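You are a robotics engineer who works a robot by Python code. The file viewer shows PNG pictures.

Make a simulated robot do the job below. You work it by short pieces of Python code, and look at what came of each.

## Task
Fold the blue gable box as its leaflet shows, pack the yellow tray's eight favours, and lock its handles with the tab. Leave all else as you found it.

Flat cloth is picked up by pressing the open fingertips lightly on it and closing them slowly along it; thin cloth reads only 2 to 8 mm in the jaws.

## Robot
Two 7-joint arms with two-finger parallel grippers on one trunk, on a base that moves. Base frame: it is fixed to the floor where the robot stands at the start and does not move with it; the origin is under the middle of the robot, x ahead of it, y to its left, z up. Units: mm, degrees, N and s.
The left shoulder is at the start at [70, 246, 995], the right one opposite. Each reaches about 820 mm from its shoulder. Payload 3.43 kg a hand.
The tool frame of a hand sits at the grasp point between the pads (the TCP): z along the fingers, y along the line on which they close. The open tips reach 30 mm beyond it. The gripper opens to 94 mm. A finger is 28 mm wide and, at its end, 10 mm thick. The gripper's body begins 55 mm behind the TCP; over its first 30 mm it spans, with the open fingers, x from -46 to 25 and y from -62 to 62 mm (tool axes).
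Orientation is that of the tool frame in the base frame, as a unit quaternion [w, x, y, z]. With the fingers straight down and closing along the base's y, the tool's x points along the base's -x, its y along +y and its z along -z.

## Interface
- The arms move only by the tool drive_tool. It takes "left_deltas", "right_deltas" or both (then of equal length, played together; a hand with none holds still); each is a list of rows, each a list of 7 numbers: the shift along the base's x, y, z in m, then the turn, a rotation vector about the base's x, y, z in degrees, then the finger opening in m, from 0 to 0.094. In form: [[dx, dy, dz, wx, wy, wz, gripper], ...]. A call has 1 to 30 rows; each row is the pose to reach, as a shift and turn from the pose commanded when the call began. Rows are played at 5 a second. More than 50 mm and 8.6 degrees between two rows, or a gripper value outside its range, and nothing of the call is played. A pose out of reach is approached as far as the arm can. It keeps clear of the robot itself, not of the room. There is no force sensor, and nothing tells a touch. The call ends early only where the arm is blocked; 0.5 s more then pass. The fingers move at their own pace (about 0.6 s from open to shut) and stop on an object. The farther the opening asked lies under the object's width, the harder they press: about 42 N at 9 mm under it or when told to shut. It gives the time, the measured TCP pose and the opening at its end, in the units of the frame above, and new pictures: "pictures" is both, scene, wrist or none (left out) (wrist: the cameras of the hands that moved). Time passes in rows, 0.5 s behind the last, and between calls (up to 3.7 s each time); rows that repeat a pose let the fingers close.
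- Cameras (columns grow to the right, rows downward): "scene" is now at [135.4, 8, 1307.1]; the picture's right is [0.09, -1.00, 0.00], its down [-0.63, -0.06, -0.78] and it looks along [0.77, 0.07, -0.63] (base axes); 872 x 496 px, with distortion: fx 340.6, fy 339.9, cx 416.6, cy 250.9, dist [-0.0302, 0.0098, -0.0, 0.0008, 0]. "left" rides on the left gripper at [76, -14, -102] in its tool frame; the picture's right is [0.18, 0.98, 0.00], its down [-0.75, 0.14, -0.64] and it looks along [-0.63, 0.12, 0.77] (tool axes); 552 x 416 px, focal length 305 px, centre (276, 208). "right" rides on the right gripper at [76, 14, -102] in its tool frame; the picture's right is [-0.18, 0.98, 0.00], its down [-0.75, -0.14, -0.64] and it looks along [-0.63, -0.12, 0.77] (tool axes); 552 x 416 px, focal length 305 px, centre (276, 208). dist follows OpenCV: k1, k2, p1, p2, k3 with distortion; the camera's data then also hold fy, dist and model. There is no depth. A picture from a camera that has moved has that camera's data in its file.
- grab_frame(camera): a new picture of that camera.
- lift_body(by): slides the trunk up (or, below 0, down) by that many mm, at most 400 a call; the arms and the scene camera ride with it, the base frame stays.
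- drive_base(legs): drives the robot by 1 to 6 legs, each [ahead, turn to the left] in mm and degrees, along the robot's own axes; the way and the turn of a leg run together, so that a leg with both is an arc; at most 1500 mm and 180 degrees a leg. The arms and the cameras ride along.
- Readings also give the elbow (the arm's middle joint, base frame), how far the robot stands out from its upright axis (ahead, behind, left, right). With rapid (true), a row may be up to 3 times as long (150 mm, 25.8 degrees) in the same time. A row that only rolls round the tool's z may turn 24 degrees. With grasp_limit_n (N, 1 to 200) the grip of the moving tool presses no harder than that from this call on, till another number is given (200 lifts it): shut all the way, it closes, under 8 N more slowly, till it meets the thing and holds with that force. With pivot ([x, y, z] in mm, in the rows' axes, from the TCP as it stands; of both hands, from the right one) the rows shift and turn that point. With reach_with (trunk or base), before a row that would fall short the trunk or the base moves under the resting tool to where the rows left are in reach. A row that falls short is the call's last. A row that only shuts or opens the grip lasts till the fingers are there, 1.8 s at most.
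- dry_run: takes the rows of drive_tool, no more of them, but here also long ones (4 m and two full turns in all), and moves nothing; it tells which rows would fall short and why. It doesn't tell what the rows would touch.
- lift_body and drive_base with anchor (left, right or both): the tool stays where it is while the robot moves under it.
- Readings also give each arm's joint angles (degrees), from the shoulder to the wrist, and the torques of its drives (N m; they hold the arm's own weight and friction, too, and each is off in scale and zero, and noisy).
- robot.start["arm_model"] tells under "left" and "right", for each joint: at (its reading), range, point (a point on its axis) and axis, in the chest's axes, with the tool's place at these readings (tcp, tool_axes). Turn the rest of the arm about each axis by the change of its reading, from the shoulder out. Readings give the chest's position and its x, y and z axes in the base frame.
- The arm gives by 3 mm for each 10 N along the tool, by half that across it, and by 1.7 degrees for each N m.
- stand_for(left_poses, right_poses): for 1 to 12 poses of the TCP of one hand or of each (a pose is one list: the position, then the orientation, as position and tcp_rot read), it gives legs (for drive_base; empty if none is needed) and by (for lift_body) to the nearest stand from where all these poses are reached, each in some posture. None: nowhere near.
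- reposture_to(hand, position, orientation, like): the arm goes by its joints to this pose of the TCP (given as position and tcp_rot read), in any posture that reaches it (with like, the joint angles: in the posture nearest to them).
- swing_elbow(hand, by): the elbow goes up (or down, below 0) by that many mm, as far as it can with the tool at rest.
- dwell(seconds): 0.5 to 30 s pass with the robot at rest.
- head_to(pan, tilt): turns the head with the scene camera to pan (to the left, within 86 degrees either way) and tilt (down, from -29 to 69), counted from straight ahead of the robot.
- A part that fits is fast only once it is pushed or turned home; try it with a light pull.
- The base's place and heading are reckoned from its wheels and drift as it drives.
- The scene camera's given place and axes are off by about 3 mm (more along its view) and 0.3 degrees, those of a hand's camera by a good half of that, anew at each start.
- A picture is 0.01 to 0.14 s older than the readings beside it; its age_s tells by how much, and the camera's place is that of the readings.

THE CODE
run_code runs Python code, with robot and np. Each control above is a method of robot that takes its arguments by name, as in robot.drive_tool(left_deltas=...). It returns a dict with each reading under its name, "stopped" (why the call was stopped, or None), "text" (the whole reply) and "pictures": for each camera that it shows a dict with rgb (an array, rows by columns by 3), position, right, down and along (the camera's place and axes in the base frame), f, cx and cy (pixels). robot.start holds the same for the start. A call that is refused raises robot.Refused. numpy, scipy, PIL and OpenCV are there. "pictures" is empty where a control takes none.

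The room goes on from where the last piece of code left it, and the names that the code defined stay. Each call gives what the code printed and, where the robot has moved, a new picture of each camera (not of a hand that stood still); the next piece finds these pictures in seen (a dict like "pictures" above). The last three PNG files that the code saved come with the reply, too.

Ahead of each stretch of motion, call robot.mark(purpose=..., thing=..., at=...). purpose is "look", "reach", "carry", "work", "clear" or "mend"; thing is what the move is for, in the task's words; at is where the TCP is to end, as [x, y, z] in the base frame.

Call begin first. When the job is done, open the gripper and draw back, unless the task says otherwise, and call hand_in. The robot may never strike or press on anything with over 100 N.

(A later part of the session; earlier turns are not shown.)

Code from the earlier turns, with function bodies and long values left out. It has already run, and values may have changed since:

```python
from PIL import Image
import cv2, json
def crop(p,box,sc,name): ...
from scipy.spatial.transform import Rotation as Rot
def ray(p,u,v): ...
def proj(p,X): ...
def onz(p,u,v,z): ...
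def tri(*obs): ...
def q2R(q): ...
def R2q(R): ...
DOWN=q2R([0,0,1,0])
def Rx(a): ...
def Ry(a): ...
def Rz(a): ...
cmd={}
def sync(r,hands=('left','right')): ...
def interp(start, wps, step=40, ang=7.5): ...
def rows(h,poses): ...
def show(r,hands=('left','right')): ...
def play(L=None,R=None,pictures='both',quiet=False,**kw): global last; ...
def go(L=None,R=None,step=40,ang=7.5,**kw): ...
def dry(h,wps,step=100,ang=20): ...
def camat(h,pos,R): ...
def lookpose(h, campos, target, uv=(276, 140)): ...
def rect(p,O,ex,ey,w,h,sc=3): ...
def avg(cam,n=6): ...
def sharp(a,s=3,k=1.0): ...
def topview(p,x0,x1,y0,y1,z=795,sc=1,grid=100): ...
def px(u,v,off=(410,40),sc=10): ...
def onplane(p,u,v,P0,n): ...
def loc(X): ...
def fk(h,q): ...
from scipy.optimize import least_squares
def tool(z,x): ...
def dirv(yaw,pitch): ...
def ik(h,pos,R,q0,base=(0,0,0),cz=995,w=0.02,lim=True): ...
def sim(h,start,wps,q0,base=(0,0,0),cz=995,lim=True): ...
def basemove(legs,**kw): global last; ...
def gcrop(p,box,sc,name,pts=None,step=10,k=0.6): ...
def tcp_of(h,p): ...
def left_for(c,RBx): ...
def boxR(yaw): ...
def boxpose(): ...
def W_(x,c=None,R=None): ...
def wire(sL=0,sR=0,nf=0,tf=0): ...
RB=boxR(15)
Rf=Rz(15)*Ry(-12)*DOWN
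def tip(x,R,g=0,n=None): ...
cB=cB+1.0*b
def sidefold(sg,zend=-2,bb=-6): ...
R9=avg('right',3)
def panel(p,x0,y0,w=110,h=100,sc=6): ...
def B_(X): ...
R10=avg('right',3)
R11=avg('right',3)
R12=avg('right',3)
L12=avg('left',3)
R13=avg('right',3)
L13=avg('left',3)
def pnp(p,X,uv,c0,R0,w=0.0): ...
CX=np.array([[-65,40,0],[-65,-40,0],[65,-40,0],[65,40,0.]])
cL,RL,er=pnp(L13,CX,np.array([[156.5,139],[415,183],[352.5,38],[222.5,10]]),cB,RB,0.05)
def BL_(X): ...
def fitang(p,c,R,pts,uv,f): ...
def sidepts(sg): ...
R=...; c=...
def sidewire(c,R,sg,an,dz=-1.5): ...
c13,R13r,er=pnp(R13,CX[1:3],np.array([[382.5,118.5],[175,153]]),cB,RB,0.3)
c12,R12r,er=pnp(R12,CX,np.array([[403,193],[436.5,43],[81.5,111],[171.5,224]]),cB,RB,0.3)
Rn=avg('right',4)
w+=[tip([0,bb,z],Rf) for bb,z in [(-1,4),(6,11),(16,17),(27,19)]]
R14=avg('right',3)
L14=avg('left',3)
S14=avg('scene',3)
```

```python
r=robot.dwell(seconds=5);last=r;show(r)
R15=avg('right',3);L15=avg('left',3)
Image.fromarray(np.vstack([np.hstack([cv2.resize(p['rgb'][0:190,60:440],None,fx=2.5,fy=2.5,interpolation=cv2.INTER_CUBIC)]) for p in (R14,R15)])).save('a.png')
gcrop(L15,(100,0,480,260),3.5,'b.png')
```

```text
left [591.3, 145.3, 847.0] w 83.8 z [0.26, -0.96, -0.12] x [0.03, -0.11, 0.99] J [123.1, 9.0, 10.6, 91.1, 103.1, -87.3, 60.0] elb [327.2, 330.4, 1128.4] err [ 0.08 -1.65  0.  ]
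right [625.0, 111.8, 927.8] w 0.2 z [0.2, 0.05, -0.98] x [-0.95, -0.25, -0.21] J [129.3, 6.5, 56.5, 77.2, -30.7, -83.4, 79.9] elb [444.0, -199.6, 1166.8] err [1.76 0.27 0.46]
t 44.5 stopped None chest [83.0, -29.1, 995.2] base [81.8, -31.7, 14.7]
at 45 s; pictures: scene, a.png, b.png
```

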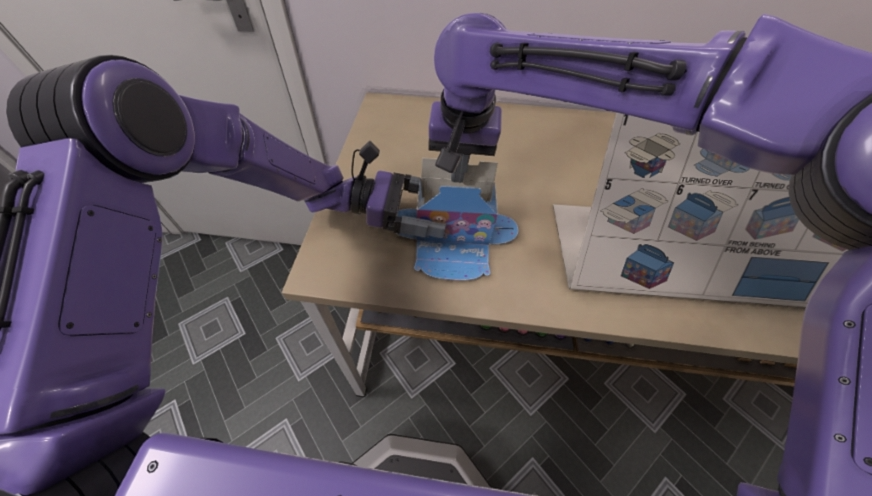

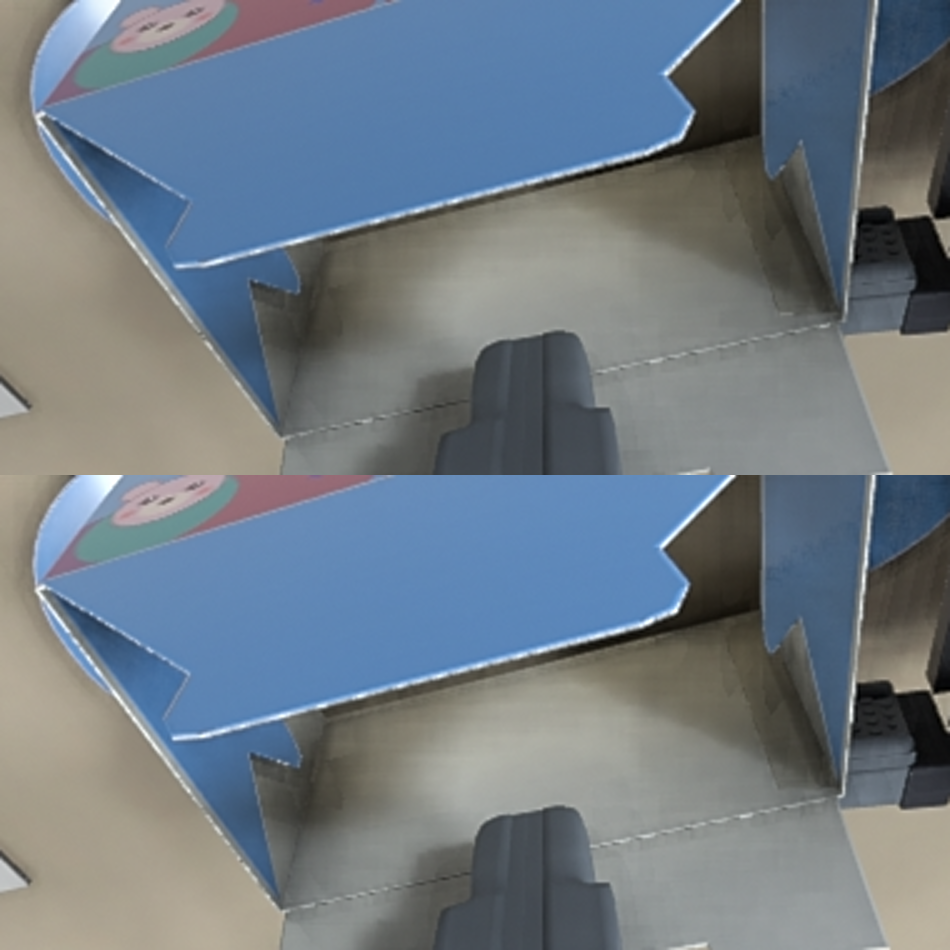

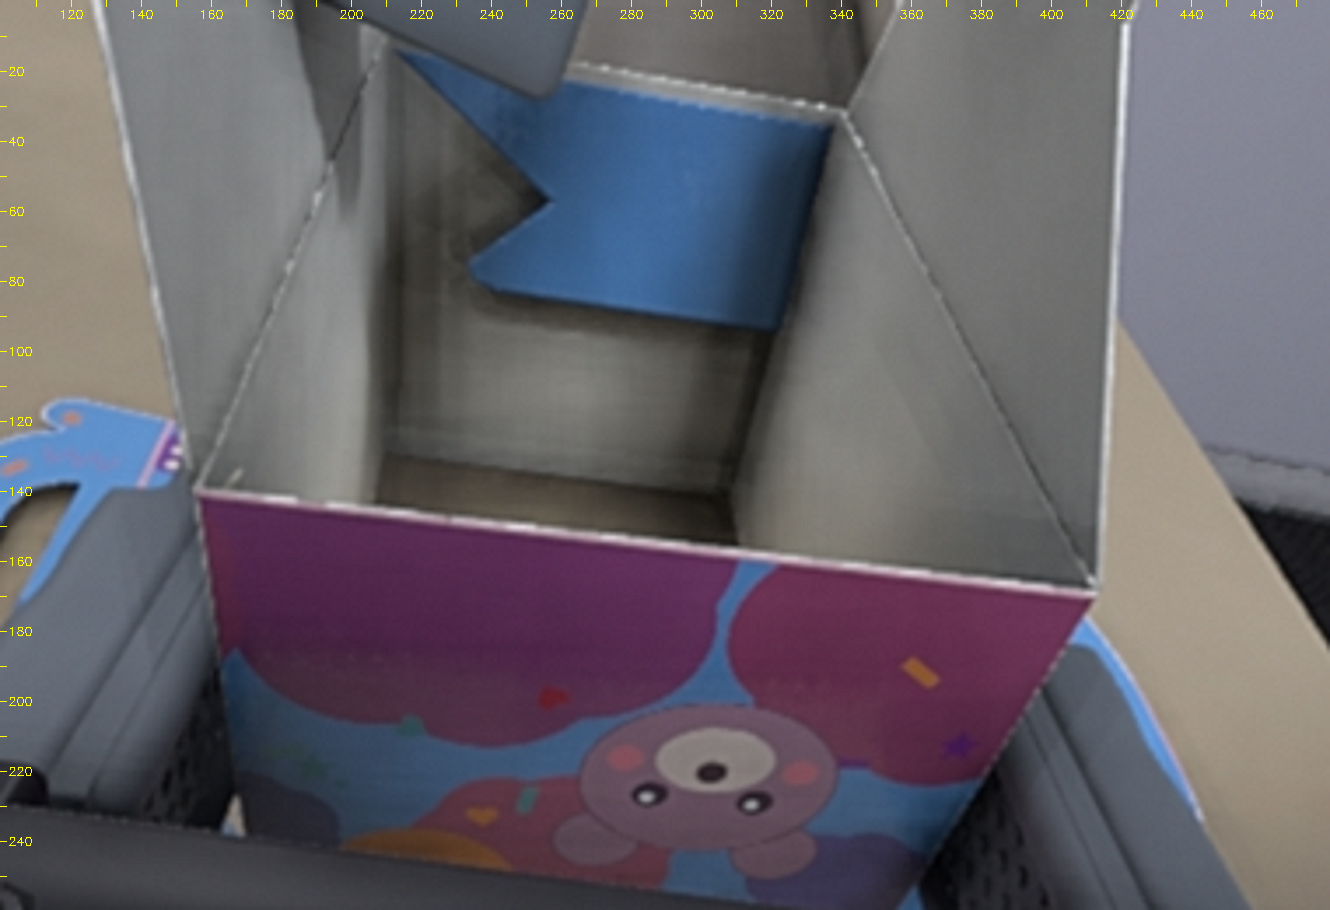

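```python
cL2,RL2,er=pnp(L15,CX,np.array([[155.5,139],[413.5,169],[341.5,31.5],[210,9.5]]),cL,RL,0.05);print(cL2-cL,(RL2*RL.inv()).as_rotvec(degrees=True),er)
c15,R15r,er=pnp(R15,CX[[0,2,3]],np.array([[397.5,129],[75.5,45],[173,175]]),cB+cL2-cL,RL2*RL.inv()*RB,0.3);print(c15-cB,er)
for an in (140,150,160,170,180):
    print(an,'L15',proj(L15,sidewire(cL2,RL2,1,an))[[1,3,4]].ravel(),'L13',proj(L13,sidewire(cL,RL,1,an))[1],'R15',proj(R15,sidewire(c15,R15r,1,an))[[3,4]].ravel(),proj(R15,sidewire(c15,R15r,-1,an))[[3,4]].ravel())
gcrop(R15,(60,0,440,200),3.5,'a.png',[sidewire(c15,R15r,sg,an) for sg in(1,-1) for an in (165,)])
print('tri',[RL2.inv().apply(tri((L15,*u),(R15,*v))[0]-cL2) for u,v in (((257.5,57),(160,112)),((235,78),(180,115)))])
```

```text
[ 3.49 -1.26  2.89] [-0.45  1.44  3.07] [ 0.03  0.27 -0.12 -0.41  0.64  0.64 -0.45 -0.4 ]
[ 3.4  -1.06  2.55] [-0.64  0.29 -0.54 -0.48  1.53  0.42]
140 L15 [328.37  91.95 234.    74.78 259.48  54.03] L13 [336.19  98.1 ] R15 [199.78 117.59 171.6  113.13] [346.17  82.9  367.18  65.56]
150 L15 [325.74  93.42 234.17  76.73 259.15  55.5 ] L13 [333.56  99.36] R15 [193.22 115.9  167.73 112.11] [353.48  77.64 371.78  62.25]
160 L15 [323.53  93.13 234.46  76.9  258.93  55.93] L13 [331.44  98.89] R15 [185.93 115.31 163.33 111.77] [361.89  73.07 377.15  59.35]
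170 L15 [321.75  91.24 234.86  75.43 258.81  55.36] L13 [329.83  96.85] R15 [178.09 115.78 158.51 112.09] [371.25  69.26 383.16  56.9 ]
180 L15 [320.42  87.9  235.34  72.46 258.81  53.85] L13 [328.75  93.38] R15 [169.91 117.29 153.4  113.06] [381.35  66.3  389.68  54.97]
tri [array([ 55.28,   9.95, -18.49]), array([ 52.  ,  22.75, -31.89])]
at 45 s; pictures: a.png
```

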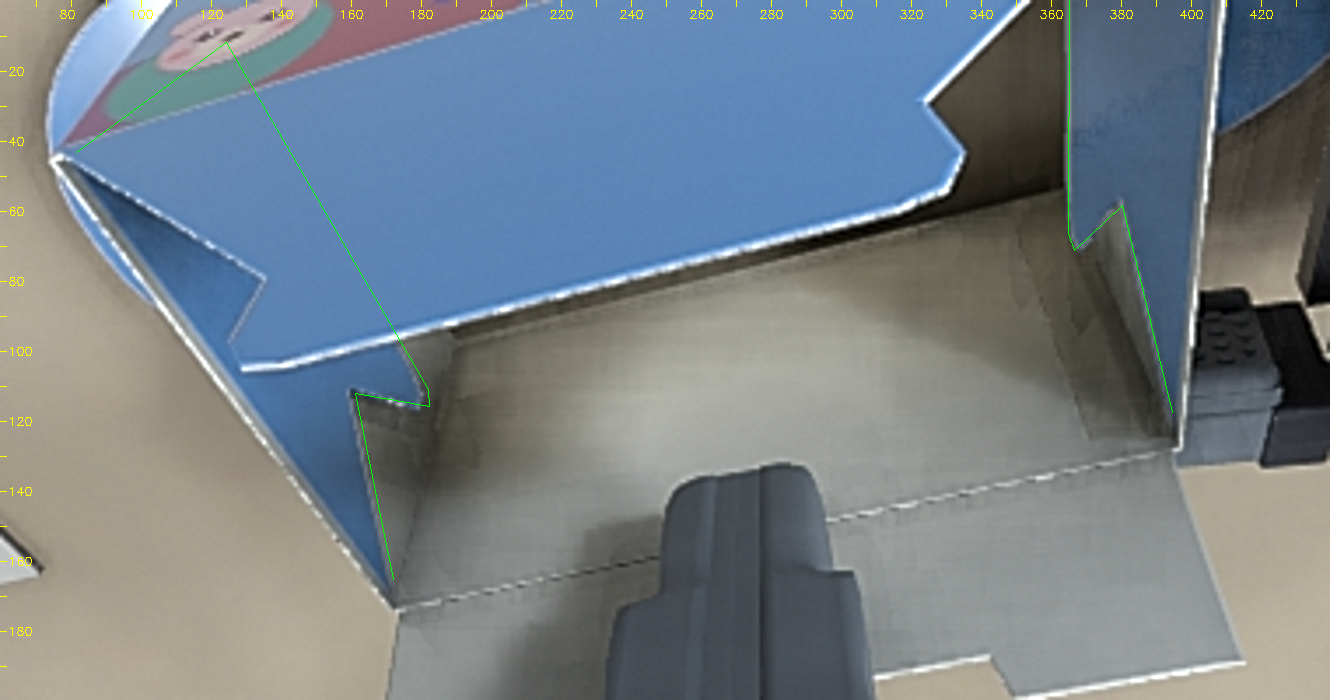

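```python
Rv=Rz(15+90)*DOWN   # fingers down, camera on the right
wait=W_([130,-30,150])+[0,0,30]
Rw=[tip([0,18,45],Rf),(W_([60,0,130]),Rz(15+40)*Ry(-6)*DOWN,0),(wait,Rv,0)]
sim('right',cmd['right'],Rw,last['right_joint angles'],last['robot x, y, heading'])
robot.mark(purpose='mend',thing='side base flaps of the box',at=wait.tolist())
pl,Rl0,_=cmd['left']
Rp=interp(cmd['right'],Rw,40,8.4)
Lp=[(pl,Rl0,0)]*3+[(pl,Rl0,90)]*4
r=play(Lp+[(pl,Rl0,0)],Rp,grasp_limit_n=12)
L16=avg('left',3);gcrop(L16,(100,0,480,260),3.5,'b.png')
```

```text
[132.   7.  58.  77. -28. -87.  81.] err 0.0 elb [ 434. -203. 1177.] wr [ 576.   99. 1139.]
[ 129.   19.   68.   77.  -21. -105.   44.] err 0.0 elb [ 448. -262. 1164.] wr [ 607.   32. 1198.]
[ 128.   29.   78.   79.  -11. -130.    7.] err 0.0 elb [ 448. -308. 1156.] wr [ 608.  -27. 1249.]
left [591.4, 145.0, 846.9] w 83.5 z [0.26, -0.96, -0.12] x [0.03, -0.11, 0.99] J [123.4, 8.1, 9.9, 91.2, 104.3, -88.3, 60.4] elb [327.0, 325.4, 1128.0] err [ 0.18 -1.95 -0.1 ]
right [608.5, -26.5, 1059.2] w 0.2 z [0.0, 0.0, -1.0] x [0.26, -0.97, -0.0] J [129.2, 28.9, 76.9, 79.0, -11.5, -129.1, 5.9] elb [447.9, -306.0, 1158.3] err [0.64 0.68 0.2 ]
t 47.4 stopped None chest [84.4, -27.6, 993.8] base [81.8, -31.7, 14.7]
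at 47 s; pictures: scene, right, b.png
```

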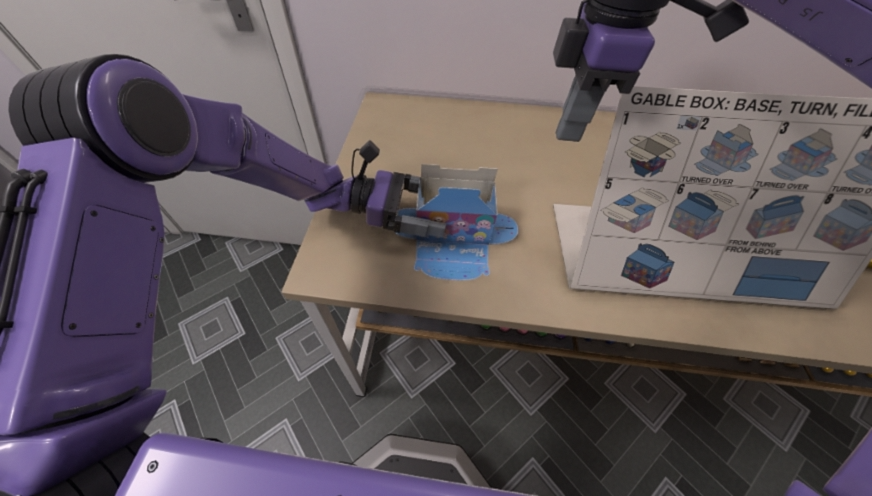

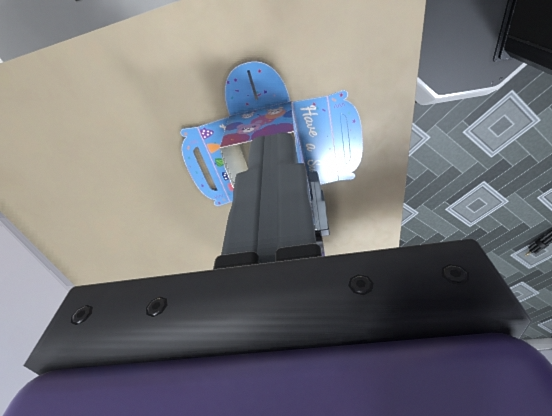

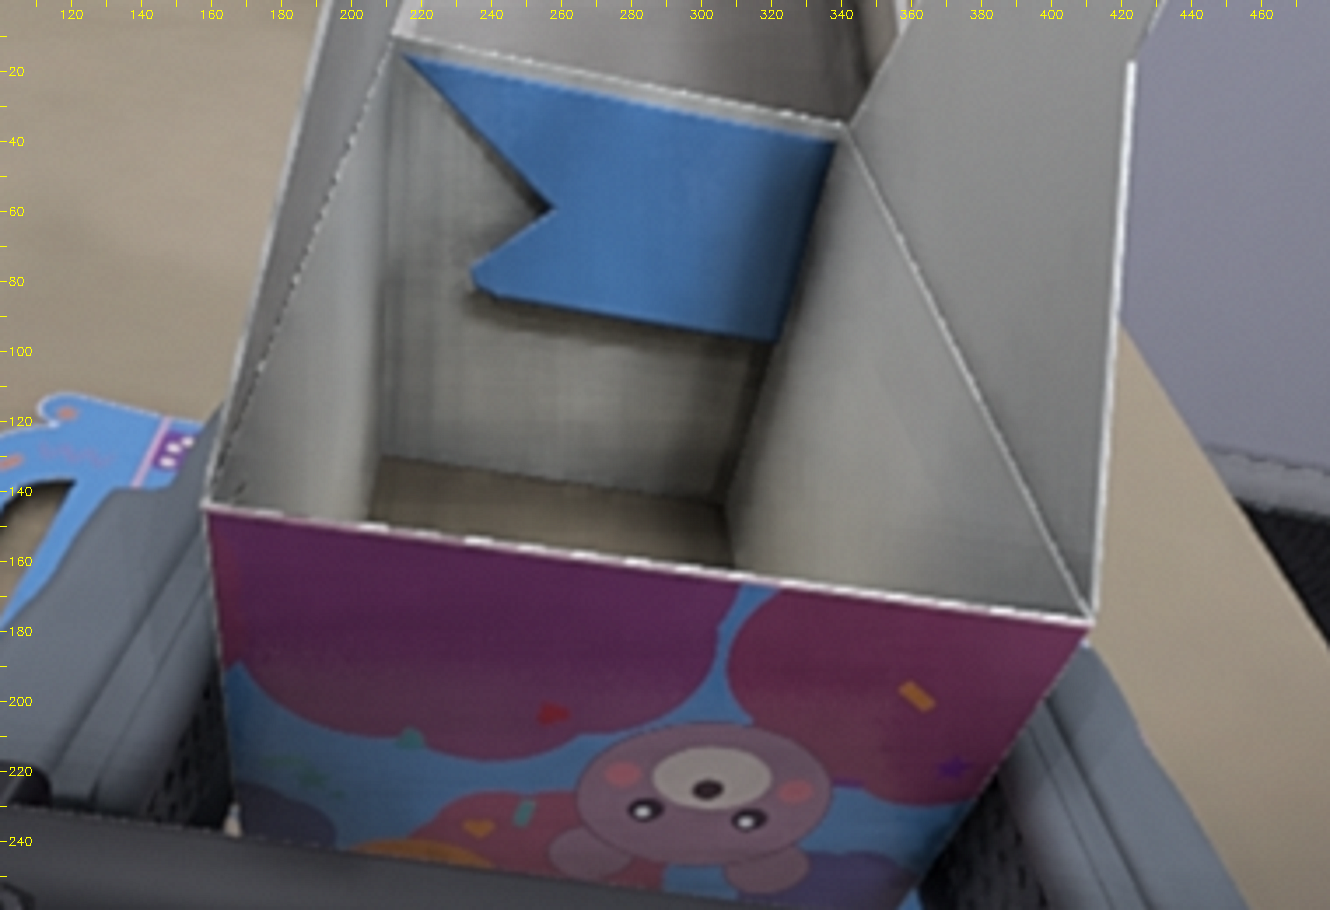

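```python
cL3,RL3,er=pnp(L16,CX,np.array([[158.5,143.5],[412,177.5],[341.5,36],[212,10.5]]),cL,RL,0.05);print(cL3-cL,(RL3*RL.inv()).as_rotvec(degrees=True),er)
X=RL3.inv().apply(onplane(L16,191,0,cL3+RL3.apply([-63,0,0]),RL3.apply([1,0,0]))-cL3);print('notched',X,np.degrees(np.arctan2(40-X[1],X[2]+.7)))
t13,_=tcp_of('left',L13);t16,_=tcp_of('left',L16);print(t13,t16,cL-t13,cL3-t16)
dyaw=(RL3*RL.inv()).as_rotvec(degrees=True)[2]
d=(cL3-t16)-(cL-t13);d[2]=0
cB=cB+d;RB=Rz(dyaw)*RB
pl2=cB+Rz(dyaw).apply(pl-(cB-d));Rl2=Rz(dyaw)*Rl0
print(pl2-pl)
robot.mark(purpose='mend',thing='blue gable box',at=pl2.tolist())
r=play([(pl,Rl0,92),(pl2,Rl2,92),(pl2,Rl2,92),(pl2,Rl2,92),(pl2,Rl2,0)],grasp_limit_n=12)
L17=avg('left',3);gcrop(L17,(100,0,480,260),3.5,'b.png')
```

```text
[ 2.49 -1.25  1.18] [-0.39 -0.03  3.01] [ 0.11  0.2  -0.2  -0.41  1.08  0.7  -0.88 -0.33]
notched [-63.   30.6  37. ] 14.00796744548827
[588.73 146.15 845.66] [588.24 145.38 847.52] [ 13.7  -44.55  33.21] [ 16.68 -45.03  32.53]
[ 0.86 -1.16  0.  ]
left [590.6, 143.5, 847.7] w 82.7 z [0.31, -0.94, -0.12] x [0.04, -0.11, 0.99] J [124.7, 8.3, 9.9, 94.0, 106.4, -85.4, 57.2] elb [323.7, 327.3, 1134.1] err [-1.48 -2.29  0.7 ]
t 49.5 stopped None chest [84.4, -27.5, 993.8] base [81.8, -31.7, 14.7]
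at 50 s; pictures: scene, b.png
```

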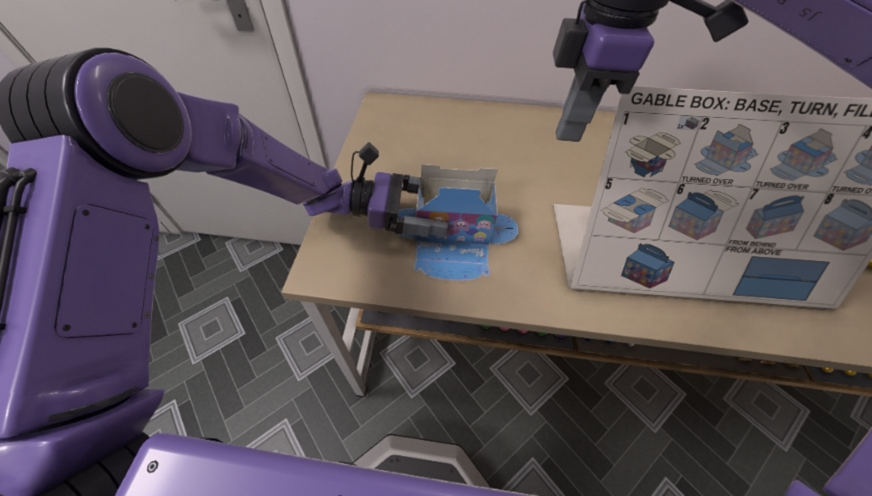

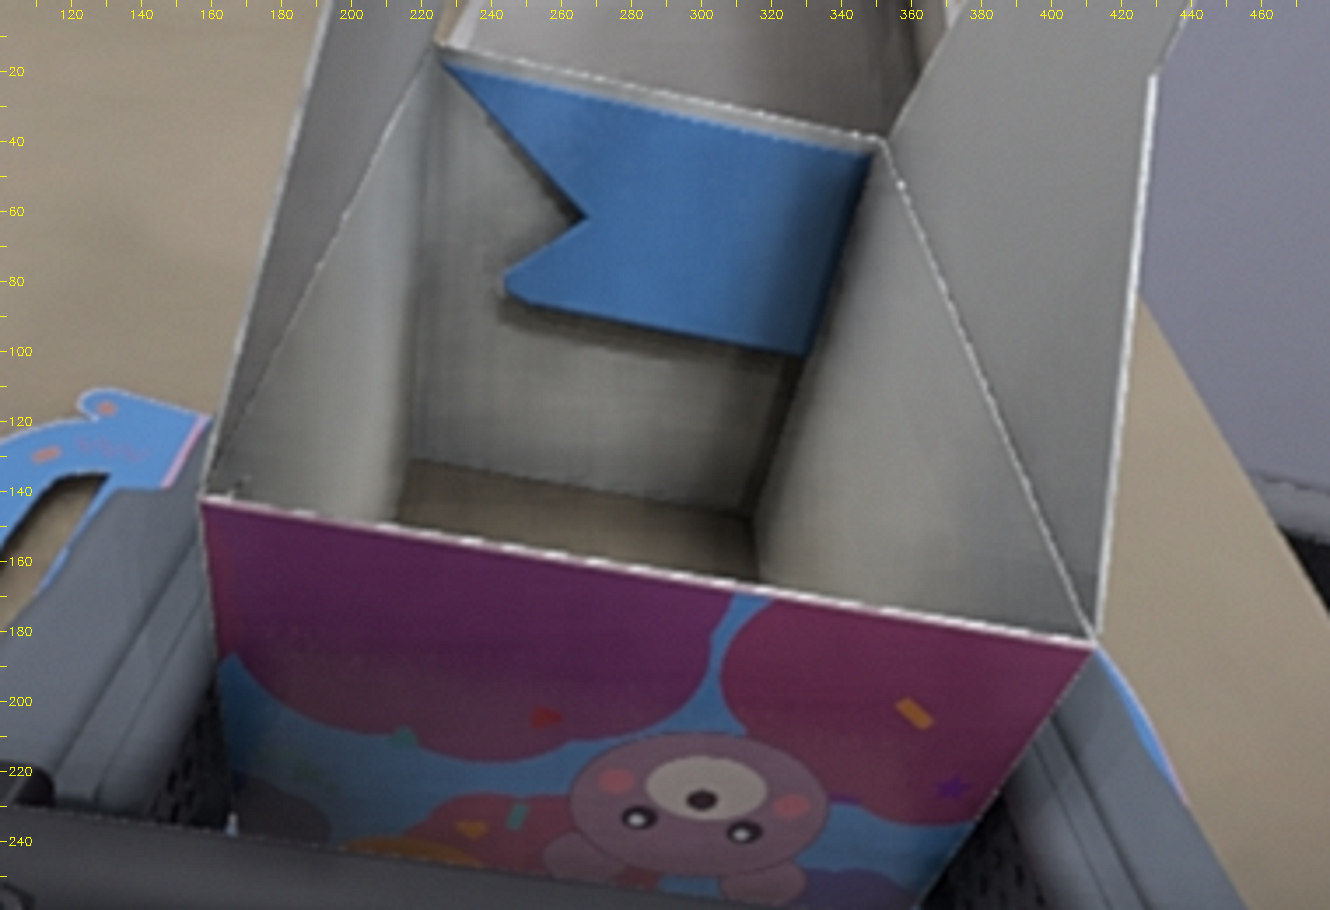

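```python
cmd['left'][0]=cmd['left'][0]+[-0.3,-1.9,0]
cL4,RL4,er=pnp(L17,CX,np.array([[157,141.5],[413.5,184],[352,39.5],[225,12.5]]),cL,RL,0.05)
t17,Rt17=tcp_of('left',L17)
inL=(Rt17.inv().apply(cL4-t17),Rt17.inv()*RL4);print(inL[0],inL[1].as_matrix(),er)
cB1,RB1=boxpose();print(cB1,cB)
pl,Rl0,_=cmd['left'];ax=RB1.apply([1,0,0]);ax[2]=0;ax/=np.linalg.norm(ax)
def rollL(p,an): return (np.array(p,float),Rot.from_rotvec(ax*np.radians(an))*Rl0,0)
up=pl+[0,0,100]
Lw=[rollL(pl+[0,0,40],0),rollL(up,30),rollL(up,105),rollL(pl+[0,0,85],179.9)]
sim('left',cmd['left'],Lw,last['left_joint angles'],last['robot x, y, heading'])
print(robot.dry_run(left_deltas=rows('left',interp(cmd['left'],Lw,60,20)))['text'])
```

```text
[37.73 -1.43 42.72] [[ 0.12 -0.    0.99]
 [ 0.   -1.   -0.  ]
 [ 0.99  0.   -0.12]] [ 0.31  0.1  -0.37 -0.43  2.04  0.92 -1.89 -0.29]
[607.67  99.63 879.24] [606.17 105.68 879.  ]
[130.   9.  10.  95. 105. -85.  62.] err 0.0 elb [ 307.  323. 1158.] wr [533. 323. 910.]
[140.   8.   9. 100. 110. -85.  35.] err 0.0 elb [ 278.  311. 1197.] wr [523. 320. 967.]
[138.   4.   6. 102. 125. -95. -41.] err 0.0 elb [ 290.  296. 1190.] wr [513. 317. 940.]
[ 131.   -2.    1.   95.  136. -114. -107.] err 0.0 elb [ 320.  275. 1162.] wr [535. 324. 909.]
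every row is in reach
at 50 s; pictures: scene
```

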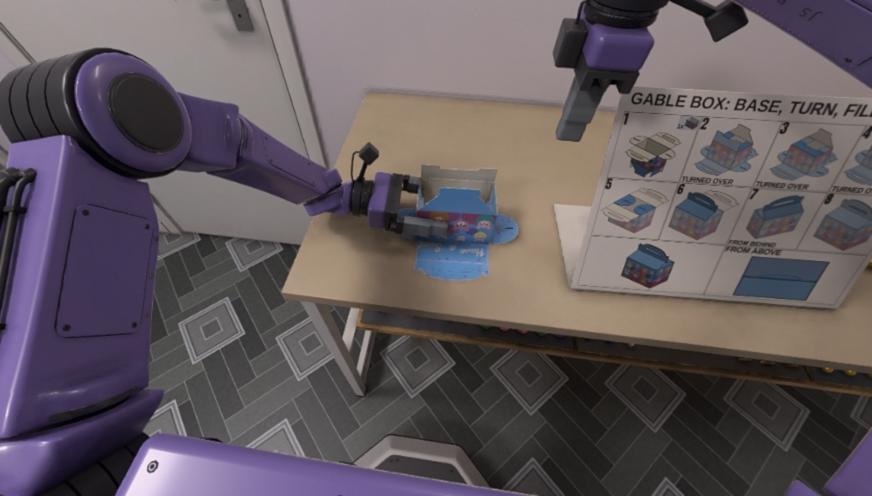

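```python
robot.mark(purpose='mend',thing='side base flaps of the box',at=Lw[-1][0].tolist())
r=go(L=Lw,ang=8.4)
R18=avg('right',3);L18=avg('left',3);S18=avg('scene',3)
cB,RB=boxpose();print(cB,RB.as_matrix())
def tube(c,R): return [c+R.apply([[-65,-40,z],[65,-40,z],[65,40,z],[-65,40,z],[-65,-40,z]]) for z in (0,-80)]
gcrop(R18,(120,20,440,260),4,'a.png',tube(cB,RB));gcrop(S18,(360,60,580,260),5,'b.png',tube(cB,RB))
```

```text
left [591.7, 144.6, 931.6] w 82.6 z [0.3, -0.95, 0.12] x [0.03, -0.12, -0.99] J [131.2, -1.2, 2.0, 95.4, 134.7, -112.8, -107.2] elb [321.2, 278.9, 1165.7] err [-0.08  0.71 -0.4 ]
t 54.7 stopped None chest [84.4, -27.3, 994.1] base [81.8, -31.7, 14.7]
[604.48  98.61 899.76] [[ 0.3  -0.95 -0.  ]
 [-0.95 -0.3   0.  ]
 [-0.    0.   -1.  ]]
at 55 s; pictures: scene, left, a.png, b.png
```

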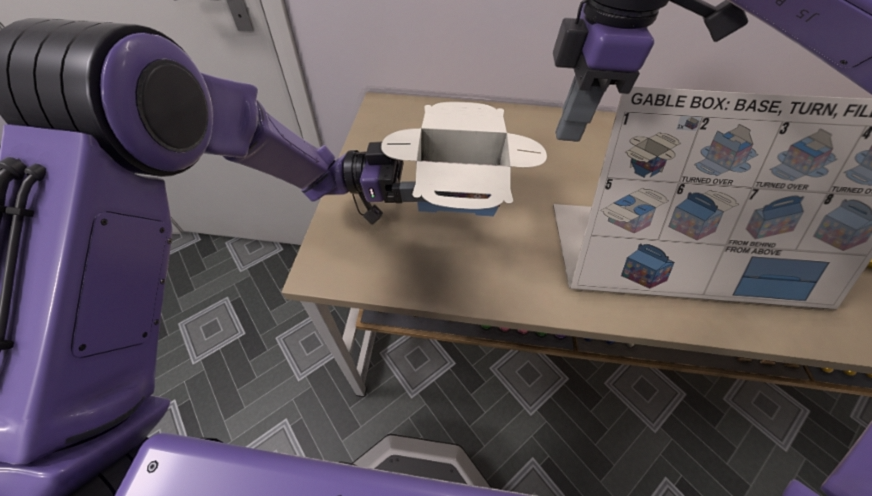

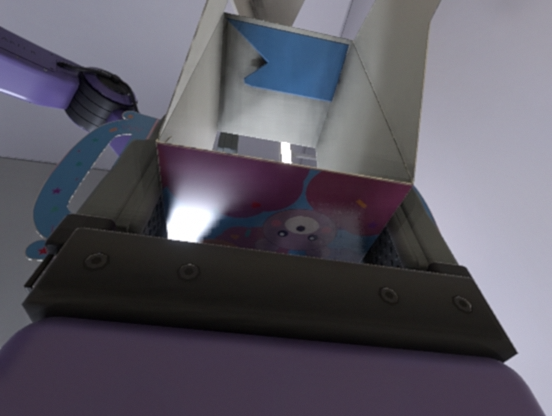

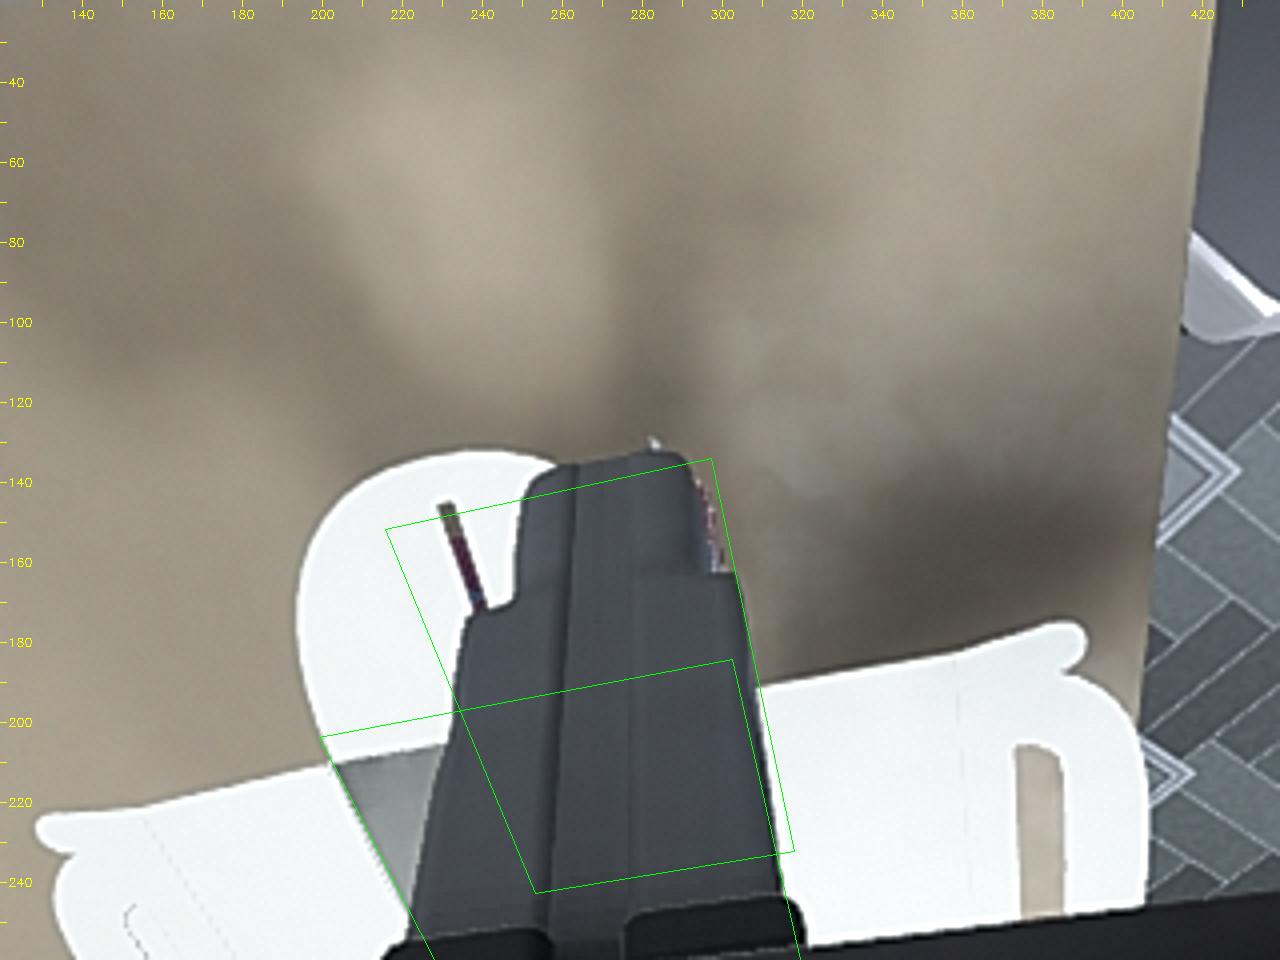

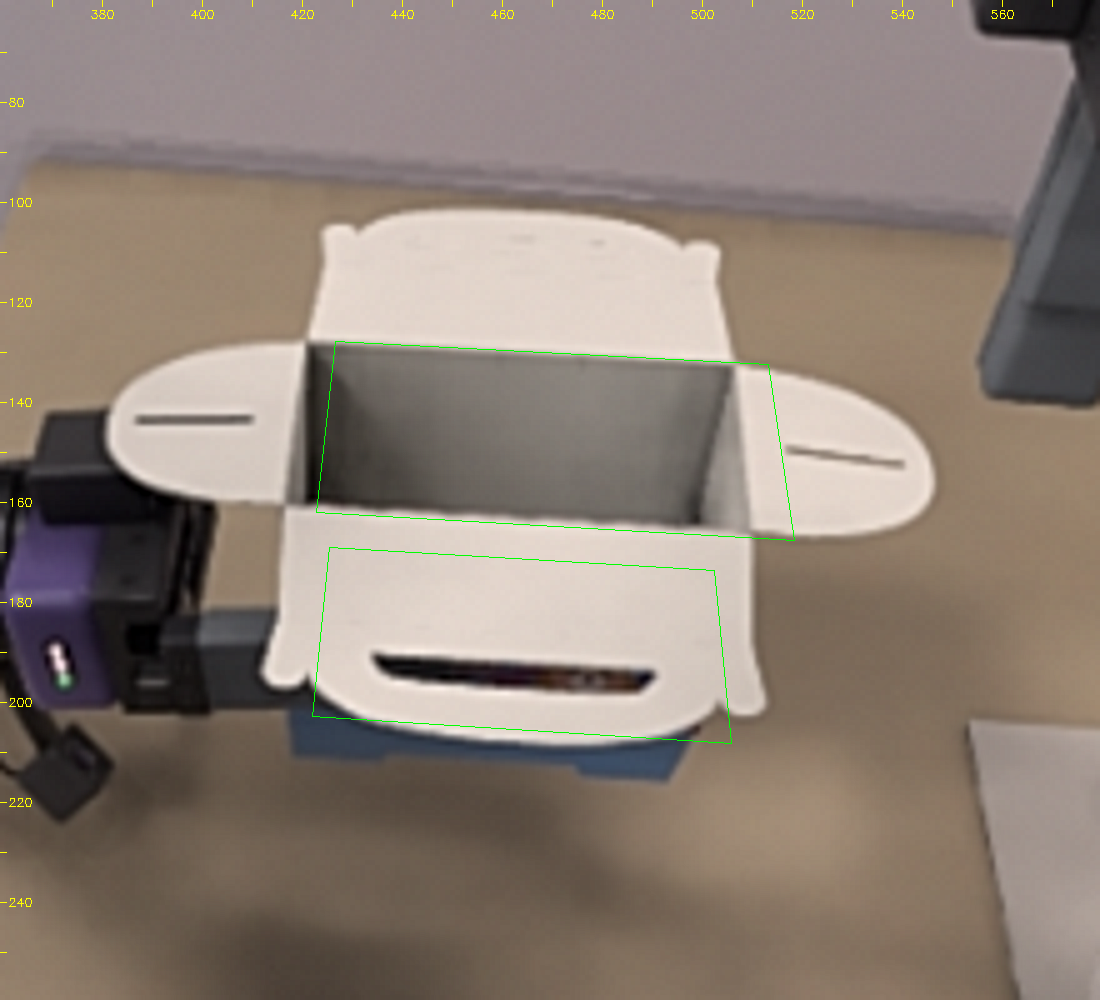

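```python
yawB=17.7
RU=boxR(yawB);aU,bU,_=RU.as_matrix().T
cU=cB-5.5*aU
def U_(x): return cU+RU.apply(np.array(x,float))
def Rtilt(t): return Rot.from_rotvec(bU*np.radians(t))*Rz(yawB+90)*DOWN   # t>0: tip leans toward -a
print(Rtilt(6).apply([0,0,1])@aU)
def tipU(x,R,g=0,n=None):
    p=U_(x)-30*R.apply([0,0,1]);return (p,R,g) if n is None else (p,R,g,n)
w=[tipU([20,6,115],Rtilt(2)),tipU([-30,6,95],Rtilt(6)),tipU([-36,6,62],Rtilt(6))]
robot.mark(purpose='mend',thing='left side base flap of the box',at=w[-1][0].tolist())
r=go(R=w)
R19=avg('right',3)
def tubeU(): return [U_([[-65,-40,z],[65,-40,z],[65,40,z],[-65,40,z],[-65,-40,z]]) for z in (0,80)]
gcrop(R19,(100,0,450,260),3.6,'a.png',tubeU()+[U_([[-56.3,-23,35],[-56.3,36,35]])])
```

```text
-0.10452846326765351
right [597.8, 137.8, 988.6] w 0.2 z [-0.03, 0.1, -0.99] x [0.3, -0.95, -0.1] J [116.6, 5.9, 81.4, 61.7, -23.0, -113.7, 0.2] elb [465.9, -184.6, 1122.9] err [-0.73  0.82 -3.  ]
t 56.5 stopped None chest [83.2, -29.2, 995.1] base [81.8, -31.7, 14.7]
at 57 s; pictures: scene, right, a.png
```

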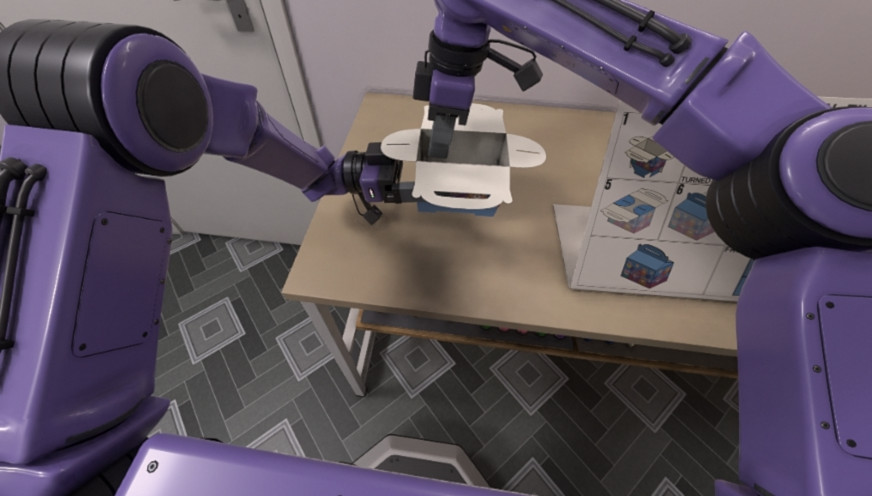

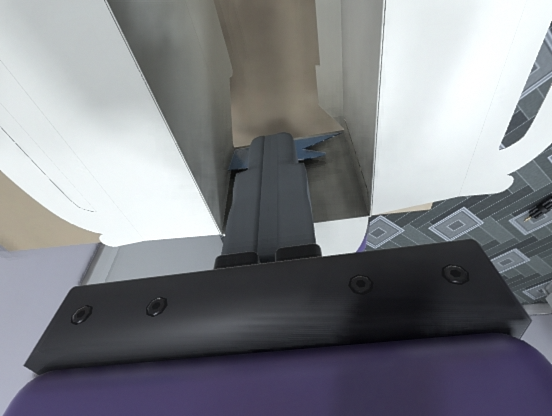

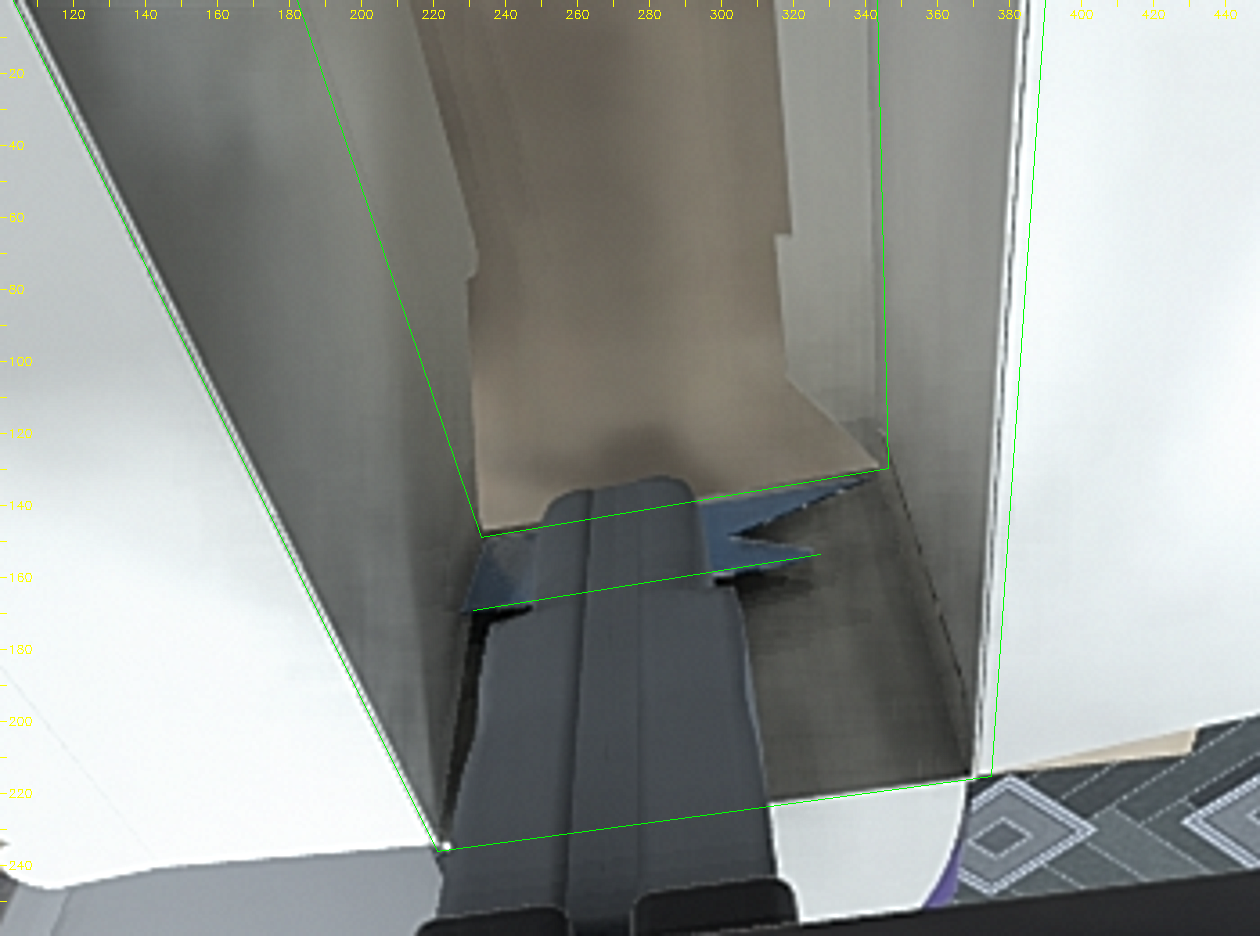

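```python
def cmdcam(h,p):
    q=camat(h,cmd[h][0],cmd[h][1]);q['rgb']=p['rgb'];return q
def fitbox(p,c0,R0,pts=(),lines=(),w=(0.05,0.3)):
    def f(x):
        R=Rot.from_rotvec(np.radians(x[3:]))*R0;c=c0+x[:3];o=[]
        for X,uv in pts: o+=list(proj(p,c+R.apply(X))[0]-uv)
        for X1,X2,uv in lines:
            u=proj(p,c+R.apply([X1,X2]));d=u[1]-u[0];d/=np.linalg.norm(d);o.append(d[0]*(uv[1]-u[0,1])-d[1]*(uv[0]-u[0,0]))
        return np.r_[o,w[0]*x[:3],w[1]*x[3:]]
    o=least_squares(f,np.zeros(6));print('shift',R0.inv().apply(o.x[:3]),'turn',R0.inv().apply(o.x[3:]),'res',o.fun[:-6])
    return c0+o.x[:3],Rot.from_rotvec(np.radians(o.x[3:]))*R0
p=cmdcam('right',R19)
c,R=fitbox(p,cU,RU,[([-64.7,39.8,80],(222.5,235)),([-64.7,-39.8,80],(371.5,215)),([-64.7,39.8,0],(233,147.5)),([-64.7,-39.8,0],(346,128.5))],[([-65,39.8,80],[0,39.8,80],(105.5,0)),([-65,-39.8,80],[0,-39.8,80],(385,0))],w=(0.05,1.5))
o,d=ray(p,312,157.8);o=R.inv().apply(o-c);d=R.inv().apply(d)
for z in (33,34,35): print(o+d*(z-o[2])/d[2])
# finger tip outline in the tool frame, from the left camera's side view L12
t12,Rt12=tcp_of('right',R12)
pp=dict(L12);pp['position']=L12['position']+(c12-cL)
for uv in ((237,85),(296,106),(238,70),(305,95),(262,13),(331,48)):
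    X=onplane(pp,*uv,t12+Rt12.apply([0,9,0]),Rt12.apply([0,1,0]));print(uv,Rt12.inv().apply(X-t12))
```

```text
shift [-3.63  1.93 -1.06] turn [-0.28 -0.28  0.07] res [-0.33 -0.77  0.4  -0.55  0.91  0.38 -1.06  0.84  0.42 -0.41]
[-59.18 -14.22  33.  ]
[-58.41 -14.2   34.  ]
[-57.64 -14.18  35.  ]
(237, 85) [-16.25   9.    31.62]
(296, 106) [10.9   9.   30.23]
(238, 70) [-17.79   9.    25.42]
(305, 95) [12.24  9.   24.02]
(262, 13) [-16.01   9.     2.5 ]
(331, 48) [12.81  9.    2.94]
at 57 s; pictures: none, as the robot has not moved
```

```python
cc=camat('right',np.zeros(3),Rot.identity());print(proj(cc,[[13.5,0,30],[14,0,0],[14,13.5,0],[14,-13.5,0],[14,0,-50]]))
cU,RU=c,boxR(yawB)
def arcpath(sg,a0):
    T=lambda t:Rtilt(-sg*t)
    w=[tipU([sg*(a0-3),8,50],T(6)),tipU([sg*a0,8,40],T(6)),tipU([sg*a0,8,35],T(6)),tipU([sg*a0,8,32],T(6))]
    for ds,z,t in ((2.5,31,6),(5.5,29.8,5),(11,27,4),(17,21.5,2),(19,14,1)): w.append(tipU([sg*(a0-ds),8,z],T(t)))
    return w
w=arcpath(-1,50.8)
robot.mark(purpose='mend',thing='left side base flap of the box',at=w[-1][0].tolist())
r=go(R=w)
R20=avg('right',3);L20=avg('left',3)
gcrop(R20,(100,0,450,260),3.6,'a.png');gcrop(L20,(100,0,480,260),3.5,'b.png')
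```

```text
[[270.56 132.06]
 [269.31 166.05]
 [304.09 160.5 ]
 [235.45 171.45]
 [266.23 269.4 ]]
right [601.6, 140.7, 942.0] w 0.2 z [-0.01, 0.02, -1.0] x [0.3, -0.95, -0.02] J [113.3, 3.7, 78.7, 62.2, -27.5, -112.1, 0.5] elb [469.5, -173.1, 1102.3] err [-0.05  0.57 -0.69]
t 58.8 stopped None chest [83.5, -29.0, 994.2] base [81.8, -31.7, 14.7]
at 59 s; pictures: scene, right, left, a.png, b.png
```

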